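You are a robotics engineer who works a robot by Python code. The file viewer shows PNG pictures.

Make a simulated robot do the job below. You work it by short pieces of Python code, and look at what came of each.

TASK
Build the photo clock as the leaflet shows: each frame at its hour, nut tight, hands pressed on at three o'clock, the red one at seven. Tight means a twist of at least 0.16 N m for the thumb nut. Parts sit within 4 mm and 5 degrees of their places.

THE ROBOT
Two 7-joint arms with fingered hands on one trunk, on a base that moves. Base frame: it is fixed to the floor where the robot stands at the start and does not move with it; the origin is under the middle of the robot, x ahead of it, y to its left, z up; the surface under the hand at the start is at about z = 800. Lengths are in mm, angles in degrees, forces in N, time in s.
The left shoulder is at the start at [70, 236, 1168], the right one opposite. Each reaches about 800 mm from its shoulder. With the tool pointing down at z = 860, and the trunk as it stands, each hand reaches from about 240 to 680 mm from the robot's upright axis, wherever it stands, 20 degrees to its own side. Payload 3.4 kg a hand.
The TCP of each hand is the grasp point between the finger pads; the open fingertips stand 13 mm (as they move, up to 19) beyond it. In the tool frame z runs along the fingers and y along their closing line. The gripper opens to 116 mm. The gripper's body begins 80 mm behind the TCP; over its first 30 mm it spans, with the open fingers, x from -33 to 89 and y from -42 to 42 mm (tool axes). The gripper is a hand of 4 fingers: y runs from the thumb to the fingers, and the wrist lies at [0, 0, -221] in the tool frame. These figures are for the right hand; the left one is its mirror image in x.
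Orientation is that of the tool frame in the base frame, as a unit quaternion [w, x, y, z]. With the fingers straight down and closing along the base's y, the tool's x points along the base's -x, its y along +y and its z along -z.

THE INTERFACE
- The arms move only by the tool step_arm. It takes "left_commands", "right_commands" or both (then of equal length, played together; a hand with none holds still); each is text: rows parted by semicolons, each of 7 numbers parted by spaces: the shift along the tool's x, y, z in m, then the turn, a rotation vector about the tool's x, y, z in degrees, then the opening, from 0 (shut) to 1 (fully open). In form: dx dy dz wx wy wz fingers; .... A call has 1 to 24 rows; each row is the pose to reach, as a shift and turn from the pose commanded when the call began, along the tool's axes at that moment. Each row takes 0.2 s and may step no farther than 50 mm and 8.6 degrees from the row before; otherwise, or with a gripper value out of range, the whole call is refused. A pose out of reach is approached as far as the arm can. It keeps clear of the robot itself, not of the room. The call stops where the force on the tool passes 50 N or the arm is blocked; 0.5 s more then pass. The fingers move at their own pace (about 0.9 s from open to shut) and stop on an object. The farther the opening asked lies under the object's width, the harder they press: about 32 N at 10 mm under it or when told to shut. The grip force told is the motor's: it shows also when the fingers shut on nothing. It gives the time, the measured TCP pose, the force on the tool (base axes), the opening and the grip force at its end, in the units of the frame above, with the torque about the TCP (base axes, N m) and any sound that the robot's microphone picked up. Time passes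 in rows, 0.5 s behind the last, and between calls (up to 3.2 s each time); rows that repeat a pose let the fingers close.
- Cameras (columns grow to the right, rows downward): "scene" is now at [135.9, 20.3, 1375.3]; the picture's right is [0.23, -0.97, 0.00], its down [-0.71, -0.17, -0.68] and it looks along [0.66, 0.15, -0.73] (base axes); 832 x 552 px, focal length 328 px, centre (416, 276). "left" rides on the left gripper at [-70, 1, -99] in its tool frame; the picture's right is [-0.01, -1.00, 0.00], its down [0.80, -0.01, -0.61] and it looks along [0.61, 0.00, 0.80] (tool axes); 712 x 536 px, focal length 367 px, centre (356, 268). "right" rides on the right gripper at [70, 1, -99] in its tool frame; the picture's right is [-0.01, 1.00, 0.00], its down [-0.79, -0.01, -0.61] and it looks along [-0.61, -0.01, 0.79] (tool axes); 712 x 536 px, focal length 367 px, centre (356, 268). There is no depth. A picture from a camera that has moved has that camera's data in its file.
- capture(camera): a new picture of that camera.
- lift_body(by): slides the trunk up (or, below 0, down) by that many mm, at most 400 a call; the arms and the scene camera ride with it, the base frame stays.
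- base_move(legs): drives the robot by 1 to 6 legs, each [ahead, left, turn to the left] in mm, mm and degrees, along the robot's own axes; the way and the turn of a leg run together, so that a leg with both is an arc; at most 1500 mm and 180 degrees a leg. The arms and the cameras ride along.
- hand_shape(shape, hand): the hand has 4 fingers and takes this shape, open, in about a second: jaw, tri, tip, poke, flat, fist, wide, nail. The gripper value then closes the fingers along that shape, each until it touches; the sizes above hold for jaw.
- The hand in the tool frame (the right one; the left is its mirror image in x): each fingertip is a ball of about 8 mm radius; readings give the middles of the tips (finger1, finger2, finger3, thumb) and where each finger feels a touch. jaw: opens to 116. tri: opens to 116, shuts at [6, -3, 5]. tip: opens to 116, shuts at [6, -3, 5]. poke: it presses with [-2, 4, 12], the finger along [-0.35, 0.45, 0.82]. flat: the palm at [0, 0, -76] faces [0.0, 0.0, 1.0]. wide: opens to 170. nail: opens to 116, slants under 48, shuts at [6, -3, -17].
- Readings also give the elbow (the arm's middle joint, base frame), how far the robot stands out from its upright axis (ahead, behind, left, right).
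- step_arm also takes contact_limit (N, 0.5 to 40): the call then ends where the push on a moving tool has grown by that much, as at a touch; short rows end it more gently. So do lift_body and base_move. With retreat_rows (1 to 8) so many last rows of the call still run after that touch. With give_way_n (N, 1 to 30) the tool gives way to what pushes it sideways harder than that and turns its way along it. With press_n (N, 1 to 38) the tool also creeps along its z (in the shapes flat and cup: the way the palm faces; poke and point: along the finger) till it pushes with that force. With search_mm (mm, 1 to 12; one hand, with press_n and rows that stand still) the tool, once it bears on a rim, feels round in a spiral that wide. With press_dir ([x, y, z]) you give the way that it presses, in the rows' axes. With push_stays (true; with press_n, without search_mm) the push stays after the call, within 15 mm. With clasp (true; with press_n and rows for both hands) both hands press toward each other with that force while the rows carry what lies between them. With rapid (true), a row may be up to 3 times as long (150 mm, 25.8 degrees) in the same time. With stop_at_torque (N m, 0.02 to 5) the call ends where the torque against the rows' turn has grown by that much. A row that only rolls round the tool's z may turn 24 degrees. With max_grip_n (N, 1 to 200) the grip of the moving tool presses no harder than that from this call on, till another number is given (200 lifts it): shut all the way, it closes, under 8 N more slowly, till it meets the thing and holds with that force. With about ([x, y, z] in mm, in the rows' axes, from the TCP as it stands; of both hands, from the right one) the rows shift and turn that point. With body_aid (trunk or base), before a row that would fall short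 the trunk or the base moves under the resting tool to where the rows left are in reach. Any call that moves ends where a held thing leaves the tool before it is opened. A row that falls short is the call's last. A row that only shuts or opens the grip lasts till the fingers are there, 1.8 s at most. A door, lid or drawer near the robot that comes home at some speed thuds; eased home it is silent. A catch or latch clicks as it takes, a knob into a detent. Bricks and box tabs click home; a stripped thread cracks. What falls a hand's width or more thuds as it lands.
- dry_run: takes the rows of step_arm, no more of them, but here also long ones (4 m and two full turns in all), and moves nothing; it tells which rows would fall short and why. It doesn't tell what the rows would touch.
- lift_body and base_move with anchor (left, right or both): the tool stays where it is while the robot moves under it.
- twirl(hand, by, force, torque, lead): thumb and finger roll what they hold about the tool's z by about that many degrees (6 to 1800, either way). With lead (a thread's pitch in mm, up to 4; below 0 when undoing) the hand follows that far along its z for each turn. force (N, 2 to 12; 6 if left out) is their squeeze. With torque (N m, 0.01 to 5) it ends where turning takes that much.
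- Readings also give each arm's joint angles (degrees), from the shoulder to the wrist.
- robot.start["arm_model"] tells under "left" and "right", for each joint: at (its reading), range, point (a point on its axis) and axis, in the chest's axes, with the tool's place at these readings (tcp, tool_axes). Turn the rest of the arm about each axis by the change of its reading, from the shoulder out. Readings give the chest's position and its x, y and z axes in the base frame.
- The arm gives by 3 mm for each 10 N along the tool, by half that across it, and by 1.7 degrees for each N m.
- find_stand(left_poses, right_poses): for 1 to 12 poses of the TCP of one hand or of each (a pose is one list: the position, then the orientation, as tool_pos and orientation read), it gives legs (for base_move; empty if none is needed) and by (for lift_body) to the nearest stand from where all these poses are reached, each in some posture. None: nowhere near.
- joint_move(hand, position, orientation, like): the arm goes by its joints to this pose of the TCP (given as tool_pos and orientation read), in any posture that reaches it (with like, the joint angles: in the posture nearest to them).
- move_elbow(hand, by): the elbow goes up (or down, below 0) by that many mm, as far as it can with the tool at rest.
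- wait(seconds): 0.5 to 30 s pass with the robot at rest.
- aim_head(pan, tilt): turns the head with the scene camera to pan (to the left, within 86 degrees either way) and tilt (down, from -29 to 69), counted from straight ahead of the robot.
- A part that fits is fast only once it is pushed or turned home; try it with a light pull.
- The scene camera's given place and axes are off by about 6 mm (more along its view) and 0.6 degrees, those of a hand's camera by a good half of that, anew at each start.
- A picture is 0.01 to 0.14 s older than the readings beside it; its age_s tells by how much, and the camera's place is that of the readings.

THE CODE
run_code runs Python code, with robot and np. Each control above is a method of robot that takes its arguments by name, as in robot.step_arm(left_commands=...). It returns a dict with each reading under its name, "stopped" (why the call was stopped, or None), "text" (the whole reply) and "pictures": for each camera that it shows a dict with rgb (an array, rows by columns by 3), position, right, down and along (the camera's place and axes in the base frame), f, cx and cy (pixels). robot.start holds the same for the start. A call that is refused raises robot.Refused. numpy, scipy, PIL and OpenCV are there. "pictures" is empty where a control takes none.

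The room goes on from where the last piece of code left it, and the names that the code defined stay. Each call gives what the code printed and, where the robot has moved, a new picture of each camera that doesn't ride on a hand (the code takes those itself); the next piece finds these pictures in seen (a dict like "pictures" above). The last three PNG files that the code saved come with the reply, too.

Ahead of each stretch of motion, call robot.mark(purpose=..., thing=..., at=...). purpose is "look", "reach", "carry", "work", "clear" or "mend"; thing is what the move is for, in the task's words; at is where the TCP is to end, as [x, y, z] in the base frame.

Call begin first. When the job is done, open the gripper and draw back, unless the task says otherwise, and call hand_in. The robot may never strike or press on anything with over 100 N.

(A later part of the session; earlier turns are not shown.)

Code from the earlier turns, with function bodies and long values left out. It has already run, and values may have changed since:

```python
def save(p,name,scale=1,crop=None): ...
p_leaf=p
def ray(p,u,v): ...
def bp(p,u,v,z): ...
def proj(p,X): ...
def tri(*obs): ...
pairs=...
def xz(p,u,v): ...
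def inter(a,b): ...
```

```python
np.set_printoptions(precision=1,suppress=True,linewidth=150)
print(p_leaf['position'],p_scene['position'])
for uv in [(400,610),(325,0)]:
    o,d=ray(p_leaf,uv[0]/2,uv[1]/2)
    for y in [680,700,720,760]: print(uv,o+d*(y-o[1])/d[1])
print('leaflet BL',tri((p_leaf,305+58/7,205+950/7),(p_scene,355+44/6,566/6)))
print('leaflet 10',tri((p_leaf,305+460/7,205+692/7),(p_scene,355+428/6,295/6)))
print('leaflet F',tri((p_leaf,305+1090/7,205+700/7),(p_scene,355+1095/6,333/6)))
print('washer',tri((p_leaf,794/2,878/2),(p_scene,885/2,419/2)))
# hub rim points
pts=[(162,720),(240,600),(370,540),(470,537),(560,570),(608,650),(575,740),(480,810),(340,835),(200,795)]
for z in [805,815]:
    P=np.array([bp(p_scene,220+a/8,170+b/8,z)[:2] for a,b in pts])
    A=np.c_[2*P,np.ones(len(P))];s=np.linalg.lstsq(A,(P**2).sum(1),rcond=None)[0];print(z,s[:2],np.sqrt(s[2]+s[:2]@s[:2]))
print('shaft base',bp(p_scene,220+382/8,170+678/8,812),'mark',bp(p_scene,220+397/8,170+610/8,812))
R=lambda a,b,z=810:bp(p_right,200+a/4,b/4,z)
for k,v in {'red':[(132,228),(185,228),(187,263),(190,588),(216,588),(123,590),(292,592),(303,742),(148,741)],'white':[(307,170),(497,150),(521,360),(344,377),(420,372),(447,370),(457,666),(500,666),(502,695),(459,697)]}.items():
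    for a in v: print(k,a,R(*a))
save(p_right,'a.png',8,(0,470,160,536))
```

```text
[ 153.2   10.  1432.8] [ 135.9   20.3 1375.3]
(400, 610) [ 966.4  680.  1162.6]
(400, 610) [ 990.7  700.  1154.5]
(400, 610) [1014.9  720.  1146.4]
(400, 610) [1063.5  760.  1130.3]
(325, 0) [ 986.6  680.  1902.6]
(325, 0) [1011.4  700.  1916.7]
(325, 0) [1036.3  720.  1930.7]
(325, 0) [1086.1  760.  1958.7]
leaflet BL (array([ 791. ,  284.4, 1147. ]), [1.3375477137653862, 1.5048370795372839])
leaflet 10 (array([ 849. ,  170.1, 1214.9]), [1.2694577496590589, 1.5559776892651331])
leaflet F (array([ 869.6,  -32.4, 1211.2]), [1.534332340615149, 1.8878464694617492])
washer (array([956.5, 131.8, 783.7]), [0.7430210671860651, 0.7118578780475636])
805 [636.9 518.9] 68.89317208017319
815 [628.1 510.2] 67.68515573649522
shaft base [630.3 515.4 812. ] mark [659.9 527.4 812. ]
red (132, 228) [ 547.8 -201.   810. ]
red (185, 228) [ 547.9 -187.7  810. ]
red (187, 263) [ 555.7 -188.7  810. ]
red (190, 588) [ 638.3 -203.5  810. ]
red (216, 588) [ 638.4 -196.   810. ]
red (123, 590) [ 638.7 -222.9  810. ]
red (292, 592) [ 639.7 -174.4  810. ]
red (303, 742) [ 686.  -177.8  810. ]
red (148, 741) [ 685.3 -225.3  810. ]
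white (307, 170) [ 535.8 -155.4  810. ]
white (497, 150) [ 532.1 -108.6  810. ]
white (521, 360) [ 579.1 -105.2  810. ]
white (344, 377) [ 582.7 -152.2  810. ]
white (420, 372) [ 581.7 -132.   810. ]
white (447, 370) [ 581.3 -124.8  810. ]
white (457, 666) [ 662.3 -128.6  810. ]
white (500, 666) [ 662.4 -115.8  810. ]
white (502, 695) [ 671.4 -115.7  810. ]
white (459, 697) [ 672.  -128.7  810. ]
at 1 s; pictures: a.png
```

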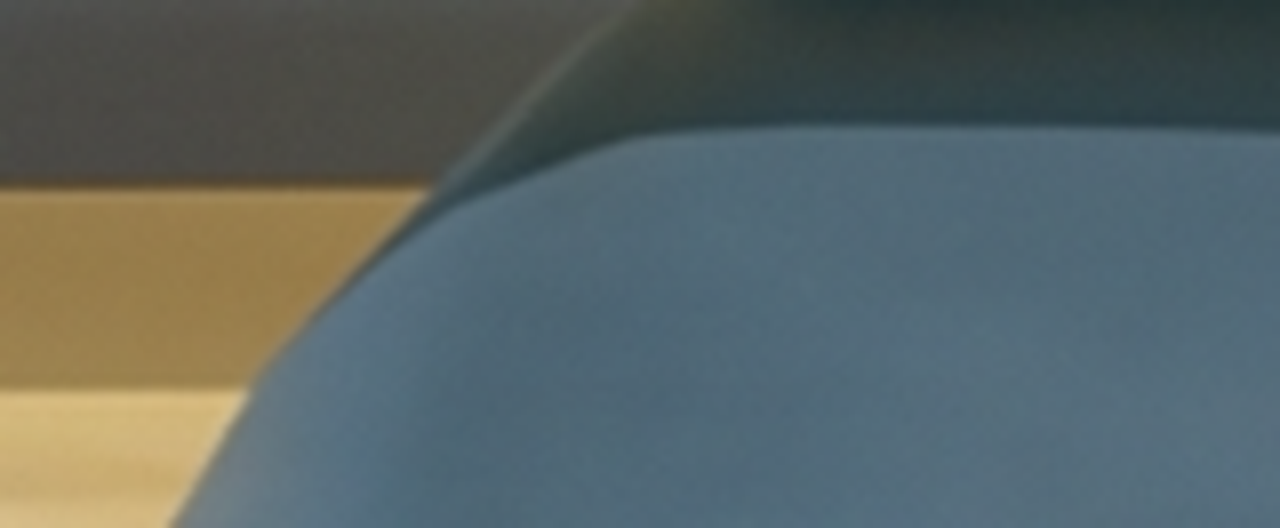

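```python
from scipy.spatial.transform import Rotation as Rot
from scipy.optimize import least_squares
AM=robot.start['arm_model']
def fk(side,q,full=False):
    m=AM[side];R=np.eye(3);t=np.zeros(3);pts=[];axs=[]
    for i in range(7):
        p=np.array(m['point'][i]);a=np.array(m['axis'][i]);a=a/np.linalg.norm(a)
        pts.append(R@p+t);axs.append(R@a)
        th=np.radians(q[i]-m['at'][i]);K=np.array([[0,-a[2],a[1]],[a[2],0,-a[0]],[-a[1],a[0],0]])
        Ri=np.eye(3)+np.sin(th)*K+(1-np.cos(th))*K@K
        t=R@(p-Ri@p)+t;R=R@Ri
    P=R@np.array(m['tcp'])+t;T=R@np.array(m['tool_axes']).T
    return (P,T,np.array(pts),np.array(axs)) if full else (P,T)
def Rz(d): return Rot.from_euler('z',d,degrees=True).as_matrix()
DOWN=np.diag([-1.,1,-1])
def ik(side,P,T,q0,elbz=None,it=60):
    m=AM[side];lo=np.array(m['range'])[:,0]+2;hi=np.array(m['range'])[:,1]-2
    q=np.clip(np.array(q0,float),lo,hi)
    def f(q):
        p,t,pts,ax=fk(side,q,True)
        r=[*(p-P),*(Rot.from_matrix(t@T.T).as_rotvec()*200)]
        r.append(0.01*(pts[3][2]-elbz) if elbz is not None else 0)
        return np.array(r)
    s=least_squares(f,q,bounds=(lo-1e-6,hi+1e-6),max_nfev=it)
    return s.x,np.linalg.norm(s.fun[:6])
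for k,a in {'leg FL foot':(578,815),'leg FR foot':(997,918),'leg2 foot':(1020,982)}.items(): print(k,bp(p_scene,a[0]/2,a[1]/2,0))
for z in [100,150,200,250]: print(z,bp(p_scene,545/2,762/2,z),bp(p_scene,1010/2,870/2,z),bp(p_scene,1048/2,945/2,z), 'base front',bp(p_scene,770/2,1062/2,z),bp(p_left,680/1.5,192/1.5,z))
S=lambda a,b,z=810:bp(p_scene,340+a/5,190+b/5,z)[:2]
F0={12:(S(1107,745),S(1101,535)),1:(S(378,298),S(443,165)),2:(S(394,380),S(306,550)),3:(S(936,398),S(938,248)),5:(S(812,462),S(765,648)),6:(S(593,367),S(629,222)),7:(S(250,367),S(169,540)),8:(S(1116,458),S(1082,296)),9:(S(922,490),S(943,698)),10:(S(272,313),S(328,172)),11:(S(735,388),S(750,243))}
for k,(e,h) in F0.items(): print(k,e,h,np.linalg.norm(h-e),np.degrees(np.arctan2(*(h-e)[::-1])))
print(bp(p_leaf,520/2,851/2,812),bp(p_leaf,490/2,851/2,812))
save(p_leaf,'a.png',10,(225,405,355,470))
```

```text
leg FL foot [528.4 655.8   0. ]
leg FR foot [ 532.1 -206.6    0. ]
leg2 foot [ 437.8 -252.7    0. ]
100 [582.9 727.5 100. ] [ 588.6 -208.4  100. ] [ 481.2 -277.3  100. ] base front [221.6 138.3 100. ] [220.7  -0.3 100. ]
150 [565.3 699.8 150. ] [ 570.9 -199.5  150. ] [ 467.7 -265.6  150. ] base front [218.3 133.7 150. ] [235.5  12.9 150. ]
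200 [547.8 672.  200. ] [ 553.1 -190.5  200. ] [ 454.1 -254.   200. ] base front [214.9 129.1 200. ] [250.2  26.  200. ]
250 [530.3 644.3 250. ] [ 535.4 -181.5  250. ] [ 440.6 -242.3  250. ] base front [211.5 124.4 250. ] [265.   39.1 250. ]
12 [ 545.3 -182. ] [ 657.2 -186.5] 111.96652902328015 -2.304718365414399
1 [734.9 161.5] [848.7 151.2] 114.20007395597467 -5.134279156328418
2 [679.8 140.5] [568.5 154.9] 112.19234465234375 172.63053994693968
3 [ 727.2 -114.9] [ 839.5 -115.6] 112.3206849796152 -0.33689997993890525
5 [672.  -59.3] [561.7 -45.7] 111.13833683479461 172.97453806129133
6 [710.6  48. ] [823.5  44.8] 113.02069988612615 -1.614513688359605
7 [672.4 210.9] [560.1 215.4] 112.38166567105668 177.67705890891918
8 [ 706.6 -196.2] [ 818.1 -187. ] 111.88243746392791 4.700704028156534
9 [ 666.1 -108.9] [ 553.2 -118.3] 113.25713252446644 -175.26195315359362
10 [711.9 210.9] [828.2 211.6] 116.25404996270466 0.370810293835471
11 [712.  -20.6] [821.  -19.3] 109.09383089563978 0.6917839432395936
[942.8 529.6 812. ] [939.  572.6 812. ]
at 1 s; pictures: a.png
```

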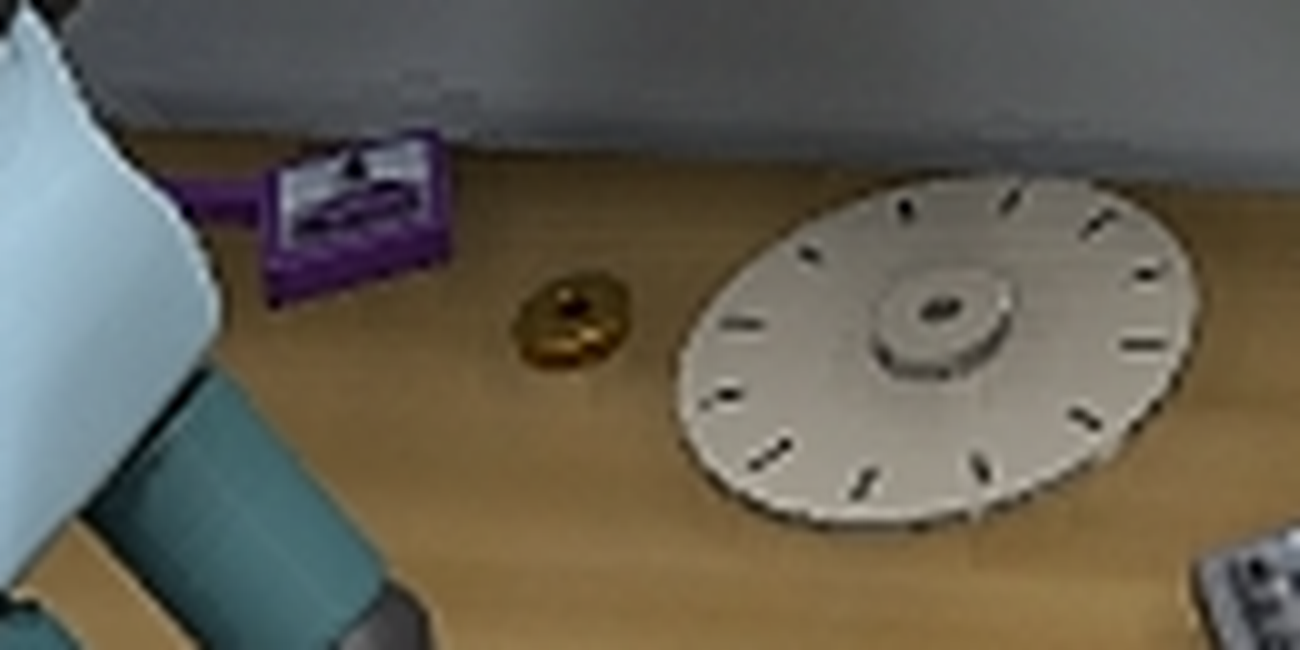

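```python
for uv in [(560,300),(562,240),(580,208),(620,193),(745,193),(790,215),(808,260),(790,340),(570,385)]: print(uv,bp(p_left,uv[0]/1.5,uv[1]/1.5,140)[:2])
F0[4]=(np.array([942,641.]),np.array([943,529.]))
HUB=np.array([632,515.]);A12=22.
def tochest(stand,P,T):
    bx,by,h,cz=stand;R=Rz(-h);return R@(np.array(P)-[bx,by,cz])-[3,0,0],R@T
import time
def test(stand,verbose=True):
    out=[]
    for k in [12,1,2,3,5,6,7,8,9,10,11]:
        e,h=F0[k];u=(h-e)/np.linalg.norm(h-e);a=np.degrees(np.arctan2(u[1],u[0]))
        g=e+u*58; b=A12-30*k; pl=HUB+100*np.array([np.cos(np.radians(b)),np.sin(np.radians(b))])
        row=[k]
        for P,y in [(g,a),(pl,b)]:
            Pc,Tc=tochest(stand,[*P,813],Rz(y)@DOWN)
            best=None
            for q7 in [-90,90]:
                q,err=ik('left',Pc,Tc,[60,40,-60,70,-90,100,q7],elbz=-300)
                if best is None or err<best[1]-.5: best=(q,err)
            row+= [np.round(best[0]).astype(int).tolist(),round(best[1],1)]
        out.append(row)
        if verbose: print(row)
t=time.time()
test((215,-20,-25,1060));print(time.time()-t)
```

```text
(560, 300) [ 15.3 219.1]
(562, 240) [141.5 220.1]
(580, 208) [202.2 189.4]
(620, 193) [229.8 118.6]
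(745, 193) [ 231.8 -107.8]
(790, 215) [ 192.8 -201. ]
(808, 260) [ 105.6 -261.8]
(790, 340) [ -75.4 -279.5]
(570, 385) [-198.3  188.1]
[12, [58, 14, -60, 100, -120, 113, 4], np.float64(0.0), [163, 117, -122, 63, -133, 108, -95], np.float64(0.1)]
[1, [27, 55, -11, 100, -120, 113, -55], np.float64(0.0), [157, 120, -124, 76, -126, 110, -113], np.float64(0.3)]
[2, [142, 105, -145, 141, -100, 97, 149], np.float64(0.1), [152, 126, -121, 92, -123, 113, -134], np.float64(0.0)]
[3, [57, 17, -39, 74, -135, 113, -32], np.float64(0.0), [140, 132, -115, 107, -117, 113, -156], np.float64(0.0)]
[5, [104, 46, -110, 127, -90, 77, -170], np.float64(15.7), [98, 145, -96, 121, -96, 92, 143], np.float64(0.4)]
[6, [41, 47, -31, 102, -119, 113, -35], np.float64(0.0), [37, 145, -90, 114, -55, 48, 92], np.float64(8.5)]
[7, [142, 129, -136, 142, -109, 113, 135], np.float64(0.0), [56, 145, -95, 105, -67, 60, 59], np.float64(0.5)]
[8, [58, -1, -32, 61, -152, 113, -29], np.float64(0.0), [131, 141, -92, 90, -124, 113, 19], np.float64(0.0)]
[9, [54, 28, -58, 114, -115, 113, -168], np.float64(0.0), [142, 131, -94, 74, -135, 113, -18], np.float64(0.0)]
[10, [9, 59, 7, 105, -117, 113, -54], np.float64(0.0), [163, 123, -102, 62, -151, 113, -53], np.float64(0.0)]
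[11, [50, 37, -39, 94, -122, 113, -28], np.float64(0.0), [165, 118, -114, 57, -142, 109, -75], np.float64(0.2)]
8.676363229751587
at 1 s; pictures: none, as the robot has not moved
```

```python
def mk(side):
    P0,T0,pts,ax=fk(side,np.zeros(7),True)
    S0=pts[1];W0=pts[5]
    q4s=np.linspace(12,144,265);Ws=[];R4=[]
    for a in q4s:
        R=Rot.from_rotvec(ax[3]*np.radians(a)).as_matrix();Ws.append(R@(W0-pts[3])+pts[3]-S0)
    Ws=np.array(Ws)
    return dict(P0=P0,T0=T0,pts=pts,ax=ax,S=S0,W0=W0,q4s=q4s,D=np.linalg.norm(Ws,axis=1),tw=T0.T@(W0-P0),rng=np.array(AM[side]['range']))
KM={s:mk(s) for s in ['left','right']}
for s in KM: print(np.round(KM[s]['ax'],2),KM[s]['tw'],KM[s]['D'].max())
def aik(side,P,T,n=72):
    """all swivel solutions in chest frame: q (n,7), elbow (n,3)"""
    k=KM[side];W=P+T@k['tw'];v=W-k['S'];d=np.linalg.norm(v)
    if d>k['D'].max() or d<k['D'].min(): return None
    q4=np.interp(-d,-k['D'],k['q4s']);ax=k['ax']
    R4=Rot.from_rotvec(ax[3]*np.radians(q4));w0=R4.apply(k['W0']-k['pts'][3])+k['pts'][3]-k['S']
    c=np.cross(w0,v);R0=Rot.from_rotvec(c/np.linalg.norm(c)*np.arctan2(np.linalg.norm(c),w0@v))
    Rs=Rot.from_rotvec(np.outer(np.linspace(0,2*np.pi,n,endpoint=False),v/d))*R0
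    el=Rs.apply(k['pts'][3]-k['S'])+k['S']
    B=np.c_[ax[0],ax[1],np.cross(ax[0],ax[1])];sg=np.sign(B[:,2]@ax[2]);B=Rot.from_matrix(B)
    e=(B.inv()*Rs*B).as_euler('XYZ',degrees=True)
    e2=np.c_[e[:,0]+180,180-e[:,1],e[:,2]+180]
    Rw=(Rs*R4).inv()*Rot.from_matrix(T@k['T0'].T)
    B2=np.c_[ax[4],ax[5],np.cross(ax[4],ax[5])];sg2=np.sign(ax[4]@ax[6]);B2=Rot.from_matrix(B2)
    w=(B2.inv()*Rw*B2).as_euler('XYX',degrees=True);w2=np.c_[w[:,0]+180,-w[:,1],w[:,2]+180]
    Q=[];E=[]
    for a in (e,e2):
        for b in (w,w2):
            Q.append(np.c_[a[:,0],a[:,1],a[:,2]*sg,np.full(n,q4),b[:,0],b[:,1],b[:,2]*sg2]);E.append(el)
    Q=(np.vstack(Q)+180)%360-180
    return Q,np.vstack(E)
for s,q in [('left',[50,37,-39,94,-122,113,-28]),('right',[60,30,-39,94,-100,100,20])]:
    P,T=fk(s,q);Q,E=aik(s,P,T,720);i=np.argmin(np.abs(Q-q).sum(1));print(Q[i],q)
```

```text
[[ 0. -1. -0.]
 [ 1. -0.  0.]
 [-0. -0.  1.]
 [-0. -1. -0.]
 [-0. -0.  1.]
 [-0. -1. -0.]
 [-0. -0.  1.]] [   0.1    0.  -221.4] 579.886273306558
[[ 0. -1. -0.]
 [-1.  0. -0.]
 [ 0.  0. -1.]
 [ 0. -1. -0.]
 [ 0.  0. -1.]
 [-0. -1. -0.]
 [ 0.  0. -1.]] [   0.     0.1 -221.4] 579.8272674243514
[  49.9   37.   -38.9   94.  -122.1  113.   -28. ] [50, 37, -39, 94, -122, 113, -28]
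[ 60.1  30.1 -39.2  94.  -99.8  99.9  20. ] [60, 30, -39, 94, -100, 100, 20]
at 1 s; pictures: none, as the robot has not moved
```

```python
def margin(side,stand,P,T,ign7=True,ret=False):
    Pc,Tc=tochest(stand,P,T);s=aik(side,Pc,Tc,48)
    k=KM[side];d=np.linalg.norm(Pc+Tc@k['tw']-k['S'])
    if s is None: return (-(d-580)-1,None,None) if ret else -(d-580)-1
    Q,E=s;rg=k['rng'];M=np.minimum(Q-rg[:,0],rg[:,1]-Q)
    if ign7: M=M[:,:6]
    m=M.min(1);Ew=(Rz(stand[2])@(E+[3,0,0]).T).T+[stand[0],stand[1],stand[3]]
    bad=(Ew[:,2]<885)|(Ew[:,1]>620)|(E[:,2]>60)|(Q[:,5]<0)
    m[bad]=-99;i=np.argmax(m);mm=min(m[i],(580-d)/2)
    return (mm,Q[i],Ew[i]) if ret else mm
def unit(a): return np.array([np.cos(np.radians(a)),np.sin(np.radians(a))])
def poses():
    pk={};pl={}
    for k in range(1,13):
        e,h=F0[k];u=(h-e)/np.linalg.norm(h-e);a=np.degrees(np.arctan2(u[1],u[0]));b=A12-30*k
        pk[k]=([*(e+u*58),813],Rz(a)@DOWN);pl[k]=([*(HUB+100*unit(b)),813],Rz(b)@DOWN)
    return pk,pl
PK,PL=poses()
res=[]
for h in [0,-8,-15,-22]:
  for bx in [200,230,260]:
    for by in [-40,0,40,80]:
      for cz in [1060,1110,1168]:
        st=(bx,by,h,cz)
        m1=min(margin('left',st,*PL[k]) for k in PL); ms={k:margin('left',st,*PK[k]) for k in PK if k!=4}
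        m2=min(v for k,v in ms.items() if k!=8)
        res.append((round(min(m1,m2),1),st,round(m1,1),round(m2,1),round(ms[8],1)))
res.sort(key=lambda r:-r[0])
for r in res[:25]: print(r)
```

```text
(np.float64(14.9), (260, 0, -22, 1110), np.float64(14.9), np.float64(20.8), np.float64(26.9))
(np.float64(14.1), (260, -40, -22, 1110), np.float64(22.8), np.float64(14.1), np.float64(38.2))
(np.float64(13.6), (200, 0, -22, 1168), np.float64(18.0), np.float64(13.6), np.float64(0.7))
(np.float64(13.5), (230, -40, -8, 1110), np.float64(13.6), np.float64(13.5), np.float64(1.2))
(np.float64(12.9), (260, 0, -22, 1060), np.float64(12.9), np.float64(18.9), np.float64(29.4))
(np.float64(12.3), (230, 0, -15, 1168), np.float64(23.9), np.float64(12.3), np.float64(-7.4))
(np.float64(12.1), (260, -40, -22, 1060), np.float64(20.9), np.float64(12.1), np.float64(37.6))
(np.float64(12.0), (260, -40, -8, 1168), np.float64(17.5), np.float64(12.0), np.float64(6.8))
(np.float64(11.7), (260, -40, 0, 1060), np.float64(19.6), np.float64(11.7), np.float64(-3.6))
(np.float64(11.6), (260, -40, 0, 1110), np.float64(17.3), np.float64(11.6), np.float64(-7.9))
(np.float64(11.5), (230, -40, -8, 1060), np.float64(15.9), np.float64(11.5), np.float64(3.4))
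(np.float64(11.1), (230, -40, -15, 1168), np.float64(11.1), np.float64(13.1), np.float64(10.1))
(np.float64(10.6), (260, 0, -8, 1168), np.float64(21.2), np.float64(10.6), np.float64(-14.6))
(np.float64(9.4), (200, -40, -15, 1060), np.float64(9.4), np.float64(12.7), np.float64(6.6))
(np.float64(9.3), (200, 0, -15, 1060), np.float64(22.6), np.float64(9.3), np.float64(-14.1))
(np.float64(9.0), (230, -40, -22, 1168), np.float64(11.6), np.float64(9.0), np.float64(24.5))
(np.float64(8.7), (200, 0, -22, 1110), np.float64(23.3), np.float64(8.7), np.float64(6.0))
(np.float64(8.7), (200, 40, -22, 1110), np.float64(16.7), np.float64(8.7), np.float64(-16.8))
(np.float64(8.3), (200, -40, -22, 1110), np.float64(8.3), np.float64(10.1), np.float64(19.1))
(np.float64(8.2), (230, -40, -15, 1110), np.float64(16.6), np.float64(8.2), np.float64(15.6))
(np.float64(8.1), (230, -40, -8, 1168), np.float64(8.1), np.float64(10.3), np.float64(-9.1))
(np.float64(8.0), (200, -40, -22, 1060), np.float64(10.6), np.float64(8.0), np.float64(21.4))
(np.float64(7.6), (230, 0, -22, 1168), np.float64(23.3), np.float64(7.6), np.float64(11.1))
(np.float64(7.6), (230, 40, -22, 1168), np.float64(16.7), np.float64(7.6), np.float64(-6.9))
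(np.float64(7.4), (230, 0, -15, 1110), np.float64(19.5), np.float64(7.4), np.float64(2.1))
at 1 s; pictures: none, as the robot has not moved
```

```python
ST=dict(robot.start); ST.update(r)
LOG=[]
def q2R(q): return Rot.from_quat([q[1],q[2],q[3],q[0]]).as_matrix()
def R2q(R): x,y,z,w=Rot.from_matrix(R).as_quat(); return [w,x,y,z]
def meas(side,s=None):
    s=s or ST; return np.array(s[side+'_tool_pos'],float),q2R(s[side+'_orientation'])
def yaw_of(R): return np.degrees(np.arctan2(-R[1,0],-R[0,0]))
def tilt_of(R): return np.degrees(np.arccos(np.clip(-R[2,2],-1,1)))
CMD={s:(meas(s)[0],DOWN.copy()) for s in ['left','right']}
GRIP={'left':1.0,'right':1.0}
def upd(res):
    global ST
    ST={**{k:v for k,v in ST.items() if 'touch' not in k and 'sound' not in k and 'mean' not in k},**res}; LOG.append({k:v for k,v in res.items() if k!='pictures'}); return res
def show(side='left',res=None):
    s=res or ST;P,R=meas(side,s)
    print('t',s['t'],'stopped:',s['stopped'],'| pos',P,'yaw %.2f tilt %.2f'%(yaw_of(R),tilt_of(R)),'F',s[side+'_contact_force'],'T',s[side+'_ft_torque'],'w',s[side+'_gripper_width'],'g',s[side+'_grasp_force'])
    print('   q',s[side+'_joint angles'],'elbow',s[side+'_elbow'],'chest',s['chest position'],'tips',s[side+'_fingertips'])
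    ex={k:v for k,v in s.items() if k not in robot.start and k not in('pictures','text')}
    if ex: print('   ',ex)
def rounded(pts,rad):
    pts=[np.array(p,float) for p in pts];out=[pts[0]]
    for i in range(1,len(pts)-1):
        a,b,c=pts[i-1],pts[i],pts[i+1];la,lc=np.linalg.norm(b-a),np.linalg.norm(c-b)
        rr=rad[i-1] if np.ndim(rad) else rad
        ra=min(rr,la*(0.5 if i>1 else .8));rc=min(rr,lc*(0.5 if i<len(pts)-2 else .8))
        p0=b+(a-b)*ra/max(la,1e-6);p1=b+(c-b)*rc/max(lc,1e-6)
        for t in np.linspace(0,1,15): out.append((1-t)**2*p0+2*t*(1-t)*b+t*t*p1)
    out.append(pts[-1]);return np.array(out)
def prof(n,ramp=0.25):
    t=np.linspace(0,1,401);v=np.minimum(1,np.minimum(t,1-t)/ramp);v=np.sin(v*np.pi/2)*0.9+0.1;s=np.cumsum(v);s=(s-s[0])/(s[-1]-s[0])
    return np.interp(np.arange(1,n+1)/n,t,s)
def plan(side,way,dyaw=None,R1=None,grip=None,n=None,rad=60,vmax=45,wmax=8.2,rspan=(0,1),gspan=(0,1),ramp=0.25):
    """poses (P,R,g) from the commanded pose via way; turn by dyaw about the vertical, and into R1"""
    P0,R0=CMD[side];C=rounded([P0]+list(way),rad);L=np.r_[0,np.cumsum(np.linalg.norm(np.diff(C,axis=0),axis=1))]
    dy=dyaw or 0.;Rm=Rz(dy)@R0
    res=np.zeros(3) if R1 is None else Rot.from_matrix(Rm.T@R1).as_rotvec()
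    g0=GRIP[side];g1=g0 if grip is None else grip
    for N in ([n] if n else range(2,120)):
        s=prof(N,ramp);tt=np.arange(1,N+1)/N;out=[]
        for si,ti in zip(s,tt):
            P=np.array([np.interp(si*L[-1],L,C[:,j]) for j in range(3)]) if L[-1]>1e-6 else C[-1]
            x=np.clip((ti-rspan[0])/(rspan[1]-rspan[0]),0,1);a=np.interp(x,np.linspace(0,1,41),np.r_[0,prof(40,0.12)])
            gg=g0+(g1-g0)*np.clip((ti-gspan[0])/(gspan[1]-gspan[0]),0,1)
            out.append((P,Rz(dy*a)@R0@Rot.from_rotvec(res*a).as_matrix(),gg))
        seq=[(P0,R0,g0)]+out
        dm=max(np.linalg.norm(b[0]-a[0]) for a,b in zip(seq,seq[1:]));wm=max(np.degrees(Rot.from_matrix(a[1].T@b[1]).magnitude()) for a,b in zip(seq,seq[1:]))
        if dm<=vmax and wm<=wmax: break
    return out
def rows(side,poses,base=None):
    P0,R0=base or CMD[side];o=[]
    for P,R,g in poses:
        d=R0.T@(P-P0)/1000;w=np.degrees(Rot.from_matrix(R0.T@R).as_rotvec())
        o.append('%.5f %.5f %.5f %.3f %.3f %.3f %.4f'%(*d,*w,g))
    return '; '.join(o)
def run(left=None,right=None,**kw):
    N=len(left or right);nc=-(-N//24);sz=-(-N//nc)
    for i in range(0,N,sz):
        a={}
        for side,ps in (('left',left),('right',right)):
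            if ps: a[side+'_commands']=rows(side,ps[i:i+sz])
        res=upd(robot.step_arm(**a,**kw))
        for side,ps in (('left',left),('right',right)):
            if ps:
                last=ps[i:i+sz][-1];GRIP[side]=last[2]
                CMD[side]=meas(side) if (res['stopped'] or 'press_n' in kw) else (last[0],last[1])
        if res['stopped']: print('STOPPED',res['stopped']);break
    return res
def dry(left=None,right=None):
    a={}
    for side,ps in (('left',left),('right',right)):
        if ps:
            idx=np.unique(np.round(np.linspace(0,len(ps)-1,min(24,len(ps)))).astype(int));a[side+'_commands']=rows(side,[ps[i] for i in idx])
    return robot.dry_run(**a)['text']
PICS=[]
def snap(c='left'):
    p=robot.capture(camera=c)['pictures'][c];p['cam']=c
    if c!='scene': p['tool']=meas(c);p['tips']=np.array(ST[c+'_fingertips'])
    PICS.append(p);p['id']=len(PICS)-1;return p
for st in [(232,5,-20,1090),(232,5,-20,1130)]:
    print(st,[round(margin('left',st,*PL[k])) for k in PL],[round(margin('left',st,*PK[k])) for k in PK])
Lp=plan('left',[(300,450,1030)],dyaw=-45,n=10);Rp=plan('right',[(340,-330,1100)],dyaw=-10,n=10)
print(rows('left',Lp));print(dry(Lp,Rp))
```

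```text
Traceback (most recent call last):
  File "code11", line 2, in <module>
    ST=dict(robot.start); ST.update(r)
                          ~~~~~~~~~^^^
TypeError: cannot convert dictionary update sequence element #0 to a sequence
at 1 s; pictures: none, as the robot has not moved
```

```python
ST=dict(robot.start)
LOG=[]
def q2R(q): return Rot.from_quat([q[1],q[2],q[3],q[0]]).as_matrix()
def R2q(R): x,y,z,w=Rot.from_matrix(R).as_quat(); return [w,x,y,z]
def meas(side,s=None):
    s=s or ST; return np.array(s[side+'_tool_pos'],float),q2R(s[side+'_orientation'])
def yaw_of(R): return np.degrees(np.arctan2(-R[1,0],-R[0,0]))
def tilt_of(R): return np.degrees(np.arccos(np.clip(-R[2,2],-1,1)))
CMD={s:(meas(s)[0],DOWN.copy()) for s in ['left','right']}
GRIP={'left':1.0,'right':1.0}
def upd(res):
    global ST
    ST={**{k:v for k,v in ST.items() if k in robot.start},**res}; LOG.append({k:v for k,v in res.items() if k!='pictures'}); return res
def show(side='left',res=None):
    s=res or ST;P,R=meas(side,s)
    print('t',s['t'],'stopped:',s['stopped'],'| pos',P,'yaw %.2f tilt %.2f'%(yaw_of(R),tilt_of(R)),'F',s[side+'_contact_force'],'T',s[side+'_ft_torque'],'w',s[side+'_gripper_width'],'g',s[side+'_grasp_force'])
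    print('   q',s[side+'_joint angles'],'elbow',s[side+'_elbow'],'chest',s['chest position'],'tips',s[side+'_fingertips'])
    ex={k:v for k,v in s.items() if k not in robot.start and k not in('pictures','text')}
    if ex: print('   ',ex)
def rounded(pts,rad):
    pts=[np.array(p,float) for p in pts];out=[pts[0]]
    for i in range(1,len(pts)-1):
        a,b,c=pts[i-1],pts[i],pts[i+1];la,lc=np.linalg.norm(b-a),np.linalg.norm(c-b)
        rr=rad[i-1] if np.ndim(rad) else rad
        ra=min(rr,la*(0.5 if i>1 else .8));rc=min(rr,lc*(0.5 if i<len(pts)-2 else .8))
        p0=b+(a-b)*ra/max(la,1e-6);p1=b+(c-b)*rc/max(lc,1e-6)
        for t in np.linspace(0,1,15): out.append((1-t)**2*p0+2*t*(1-t)*b+t*t*p1)
    out.append(pts[-1]);return np.array(out)
def prof(n,ramp=0.25):
    t=np.linspace(0,1,401);v=np.minimum(1,np.minimum(t,1-t)/ramp);v=np.sin(v*np.pi/2)*0.9+0.1;s=np.cumsum(v);s=(s-s[0])/(s[-1]-s[0])
    return np.interp(np.arange(1,n+1)/n,t,s)
def plan(side,way,dyaw=None,R1=None,grip=None,n=None,rad=60,vmax=45,wmax=8.2,rspan=(0,1),gspan=(0,1),ramp=0.25):
    """poses (P,R,g) from the commanded pose via way; turn by dyaw about the vertical, and into R1"""
    P0,R0=CMD[side];C=rounded([P0]+list(way),rad);L=np.r_[0,np.cumsum(np.linalg.norm(np.diff(C,axis=0),axis=1))]
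    dy=dyaw or 0.;Rm=Rz(dy)@R0
    res=np.zeros(3) if R1 is None else Rot.from_matrix(Rm.T@R1).as_rotvec()
    g0=GRIP[side];g1=g0 if grip is None else grip
    for N in ([n] if n else range(2,120)):
        s=prof(N,ramp);tt=np.arange(1,N+1)/N;out=[]
        for si,ti in zip(s,tt):
            P=np.array([np.interp(si*L[-1],L,C[:,j]) for j in range(3)]) if L[-1]>1e-6 else C[-1]
            x=np.clip((ti-rspan[0])/(rspan[1]-rspan[0]),0,1);a=np.interp(x,np.linspace(0,1,41),np.r_[0,prof(40,0.12)])
            gg=g0+(g1-g0)*np.clip((ti-gspan[0])/(gspan[1]-gspan[0]),0,1)
            out.append((P,Rz(dy*a)@R0@Rot.from_rotvec(res*a).as_matrix(),gg))
        seq=[(P0,R0,g0)]+out
        dm=max(np.linalg.norm(b[0]-a[0]) for a,b in zip(seq,seq[1:]));wm=max(np.degrees(Rot.from_matrix(a[1].T@b[1]).magnitude()) for a,b in zip(seq,seq[1:]))
        if dm<=vmax and wm<=wmax: break
    return out
def rows(side,poses,base=None):
    P0,R0=base or CMD[side];o=[]
    for P,R,g in poses:
        d=R0.T@(P-P0)/1000;w=np.degrees(Rot.from_matrix(R0.T@R).as_rotvec())
        o.append('%.5f %.5f %.5f %.3f %.3f %.3f %.4f'%(*d,*w,g))
    return '; '.join(o)
def run(left=None,right=None,**kw):
    N=len(left or right);nc=-(-N//24);sz=-(-N//nc)
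    for i in range(0,N,sz):
        a={}
        for side,ps in (('left',left),('right',right)):
            if ps: a[side+'_commands']=rows(side,ps[i:i+sz])
        res=upd(robot.step_arm(**a,**kw))
        for side,ps in (('left',left),('right',right)):
            if ps:
                last=ps[i:i+sz][-1];GRIP[side]=last[2]
                CMD[side]=meas(side) if (res['stopped'] or 'press_n' in kw) else (last[0],last[1])
        if res['stopped']: print('STOPPED',res['stopped']);break
    return res
def dry(left=None,right=None):
    a={}
    for side,ps in (('left',left),('right',right)):
        if ps:
            idx=np.unique(np.round(np.linspace(0,len(ps)-1,min(24,len(ps)))).astype(int));a[side+'_commands']=rows(side,[ps[i] for i in idx])
    return robot.dry_run(**a)['text']
PICS=[]
def snap(c='left'):
    p=robot.capture(camera=c)['pictures'][c];p['cam']=c
    if c!='scene': p['tool']=meas(c);p['tips']=np.array(ST[c+'_fingertips'])
    PICS.append(p);p['id']=len(PICS)-1;return p
for st in [(232,5,-20,1090),(232,5,-20,1130)]:
    print(st,[round(margin('left',st,*PL[k])) for k in PL],[round(margin('left',st,*PK[k])) for k in PK])
Lp=plan('left',[(300,450,1030)],dyaw=-45,n=10);Rp=plan('right',[(340,-330,1100)],dyaw=-10,n=10)
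print(rows('left',Lp));print(dry(Lp,Rp))
```

```text
(232, 5, -20, 1090) [41, 38, 31, 21, 17, 20, 31, 45, 44, 43, 37, 42] [34, 5, 30, -105, 27, 35, 2, 13, 38, 36, 37, 30]
(232, 5, -20, 1130) [45, 41, 34, 23, 19, 23, 33, 40, 40, 39, 34, 39] [38, 8, 27, -109, 29, 39, 5, 10, 40, 41, 41, 30]
0.00743 0.00786 0.00152 0.000 0.000 3.030 1.0000; 0.02345 0.02483 0.00479 0.000 0.000 7.905 1.0000; 0.04285 0.04537 0.00876 0.000 0.000 12.788 1.0000; 0.06239 0.06605 0.01275 0.000 0.000 17.672 1.0000; 0.08192 0.08673 0.01674 0.000 0.000 22.555 1.0000; 0.10145 0.10741 0.02074 0.000 0.000 27.438 1.0000; 0.12099 0.12810 0.02473 0.000 0.000 32.322 1.0000; 0.14037 0.14861 0.02869 0.000 0.000 37.205 1.0000; 0.15623 0.16541 0.03193 0.000 0.000 42.076 1.0000; 0.16340 0.17300 0.03340 0.000 0.000 45.000 1.0000
every row is in reach
left fingertips at the last pose, as now bent (base frame): [[359.0, 483.0, 1026.0], [332.0, 510.0, 1026.0], [239.0, 416.0, 1026.0], [266.0, 389.0, 1026.0]]
right fingertips at the last pose, as now bent (base frame): [[330.0, -263.0, 1095.0], [368.0, -270.0, 1095.0], [345.0, -400.0, 1095.0], [307.0, -393.0, 1095.0]]
at 1 s; pictures: scene
```

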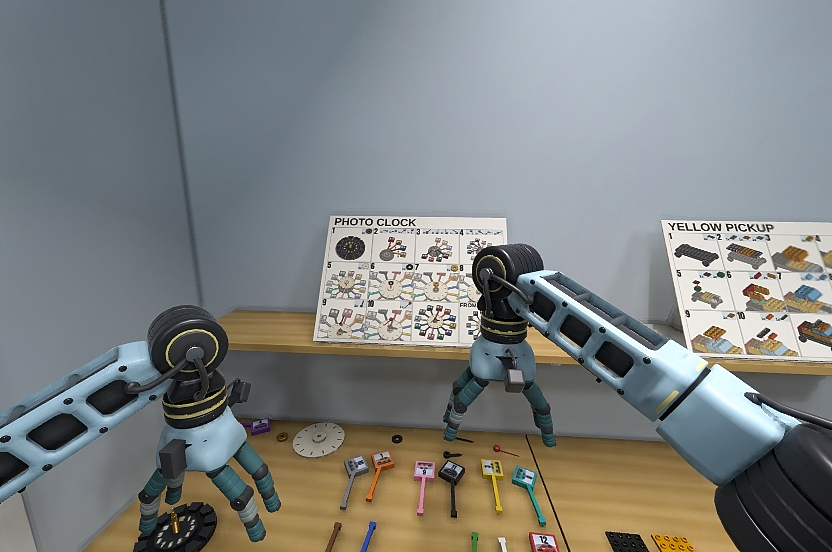

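```python
robot.mark(purpose="reach",thing="frame 12",at=[664,320,962])
Lp=plan('left',[(300,450,1000)],dyaw=-45,n=10);Rp=plan('right',[(340,-330,1100)],dyaw=-10,n=10)
run(Lp,Rp);show('left');show('right')
pl2=snap('scene');save(pl2,'a.png',7,(305,205,525,355))
```

```text
t 4.8 stopped: None | pos [ 299.6  449.2 1001. ] yaw -45.18 tilt 0.36 F [-0.2, -0.7, 0.0] T [0.03, 0.0, -0.02] w 115.7 g 0.0
   q [72.5, 111.9, -65.8, 125.1, -80.0, 92.8, -120.3] elbow [0.8, 501.0, 1204.4] chest [1.3, 1.2, 1170.2] tips [[-19.6, 66.2, 5.0], [18.2, 65.6, 4.3], [19.0, -66.2, 5.0], [-19.4, -66.3, 5.6]]
    {"left joints allow a turn about the tool's z of": [50.0, -290.0], "right joints allow a turn about the tool's z of": [20.0, -310.0]}
t 4.8 stopped: None | pos [ 337.9 -332.4 1100.5] yaw -9.98 tilt 0.32 F [0.2, -0.7, -0.5] T [0.0, 0.02, 0.01] w 115.7 g 0.0
   q [117.1, 84.3, -87.3, 124.5, -70.1, 112.4, 144.3] elbow [118.7, -503.7, 1197.5] chest [1.3, 1.2, 1170.2] tips [[18.6, 66.4, 5.2], [-19.0, 66.3, 5.2], [-18.1, -66.5, 5.1], [19.0, -66.4, 5.5]]
    {"left joints allow a turn about the tool's z of": [50.0, -290.0], "right joints allow a turn about the tool's z of": [20.0, -310.0]}
at 5 s; pictures: scene, a.png
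```

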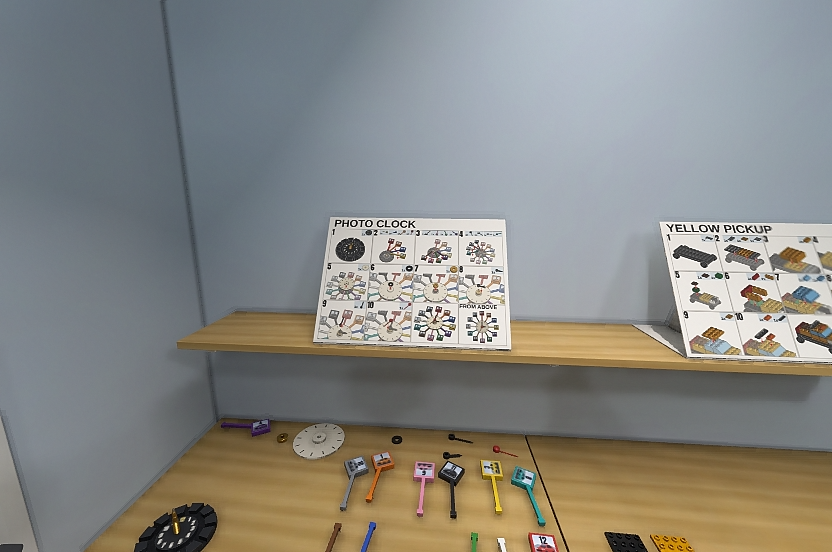

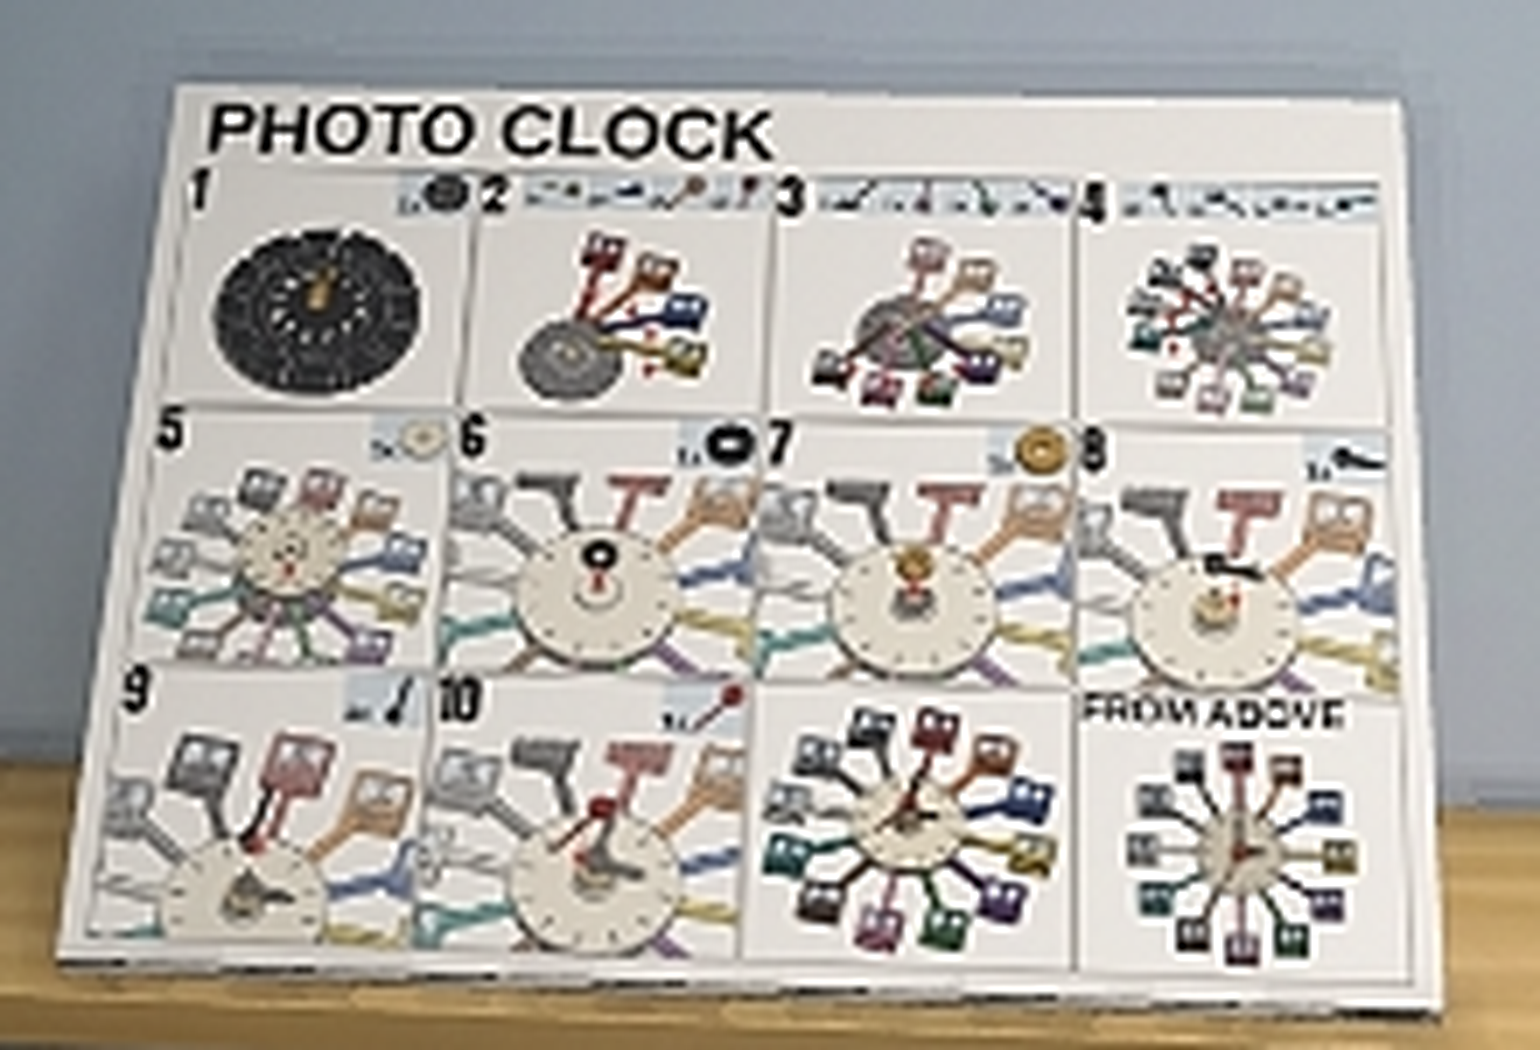

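```python
def legto(x,y,h):
    x0,y0,h0=ST['robot x, y, heading'];dh=h-h0
    d=Rz(-(h0+dh/2))@np.array([x-x0,y-y0,0]);k=np.sinc(np.radians(dh/2)/np.pi)
    return [round(d[0]/k,1),round(d[1]/k,1),round(dh,1)]
def resync():
    for s in CMD:
        P,R=meas(s);CMD[s]=(P,Rz(yaw_of(R))@DOWN if tilt_of(R)<1.0 else R)
lg=legto(228,0,-20);print(lg)
res=upd(robot.base_move(legs=[lg]));print(res['text']);resync()
pl3=snap('scene');ph0=snap('left');save(pl3,'a.png',2);save(ph0,'b.png',2)
```

```text
[np.float64(225.9), np.float64(39.3), -20.0]
t: 7.3
left_tool_pos: [664.1, 315.9, 1003.1]
left_orientation: [-0.001, 0.54, 0.842, -0.003]
left_contact_force: [-0.2, 0.1, 0.1]
left_ft_torque: [-0.02, 0.05, -0.01]
left_gripper_width: 115.7
left_grasp_force: 0.0
left_shape: jaw
left_fingertips: [[-19.6, 66.2, 5.0], [18.2, 65.6, 4.3], [19.0, -66.2, 5.0], [-19.4, -66.3, 5.6]]
left_joint angles: [72.6, 111.9, -65.8, 125.1, -79.9, 92.9, -120.3]
left_elbow: [400.1, 469.8, 1202.0]
right_tool_pos: [428.9, -429.6, 1100.0]
right_orientation: [0.001, 0.262, 0.965, -0.001]
right_contact_force: [-0.3, -0.1, 0.6]
right_ft_torque: [-0.01, -0.01, 0.02]
right_gripper_width: 115.7
right_grasp_force: 0.1
right_shape: jaw
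right_fingertips: [[18.6, 66.4, 5.2], [-19.0, 66.3, 5.2], [-18.1, -66.5, 5.1], [19.0, -66.4, 5.5]]
right_joint angles: [117.1, 84.3, -87.3, 124.5, -70.1, 112.4, 144.3]
right_elbow: [165.7, -515.1, 1199.0]
trunk travel left (down, up): [-677.0, 263.0]
robot x, y, heading: [226.0, 2.0, -20.2]
stands out: [387.0, 263.0, 562.0, 570.0]
chest position: [227.8, -2.0, 1170.2]
chest axes: [[0.9377, -0.3475, -0.0006], [0.3475, 0.9377, -0.0001], [0.0006, -0.0001, 1.0]]
head pan, tilt: [5.0, 12.0]
at 7 s; pictures: scene, a.png, b.png
```

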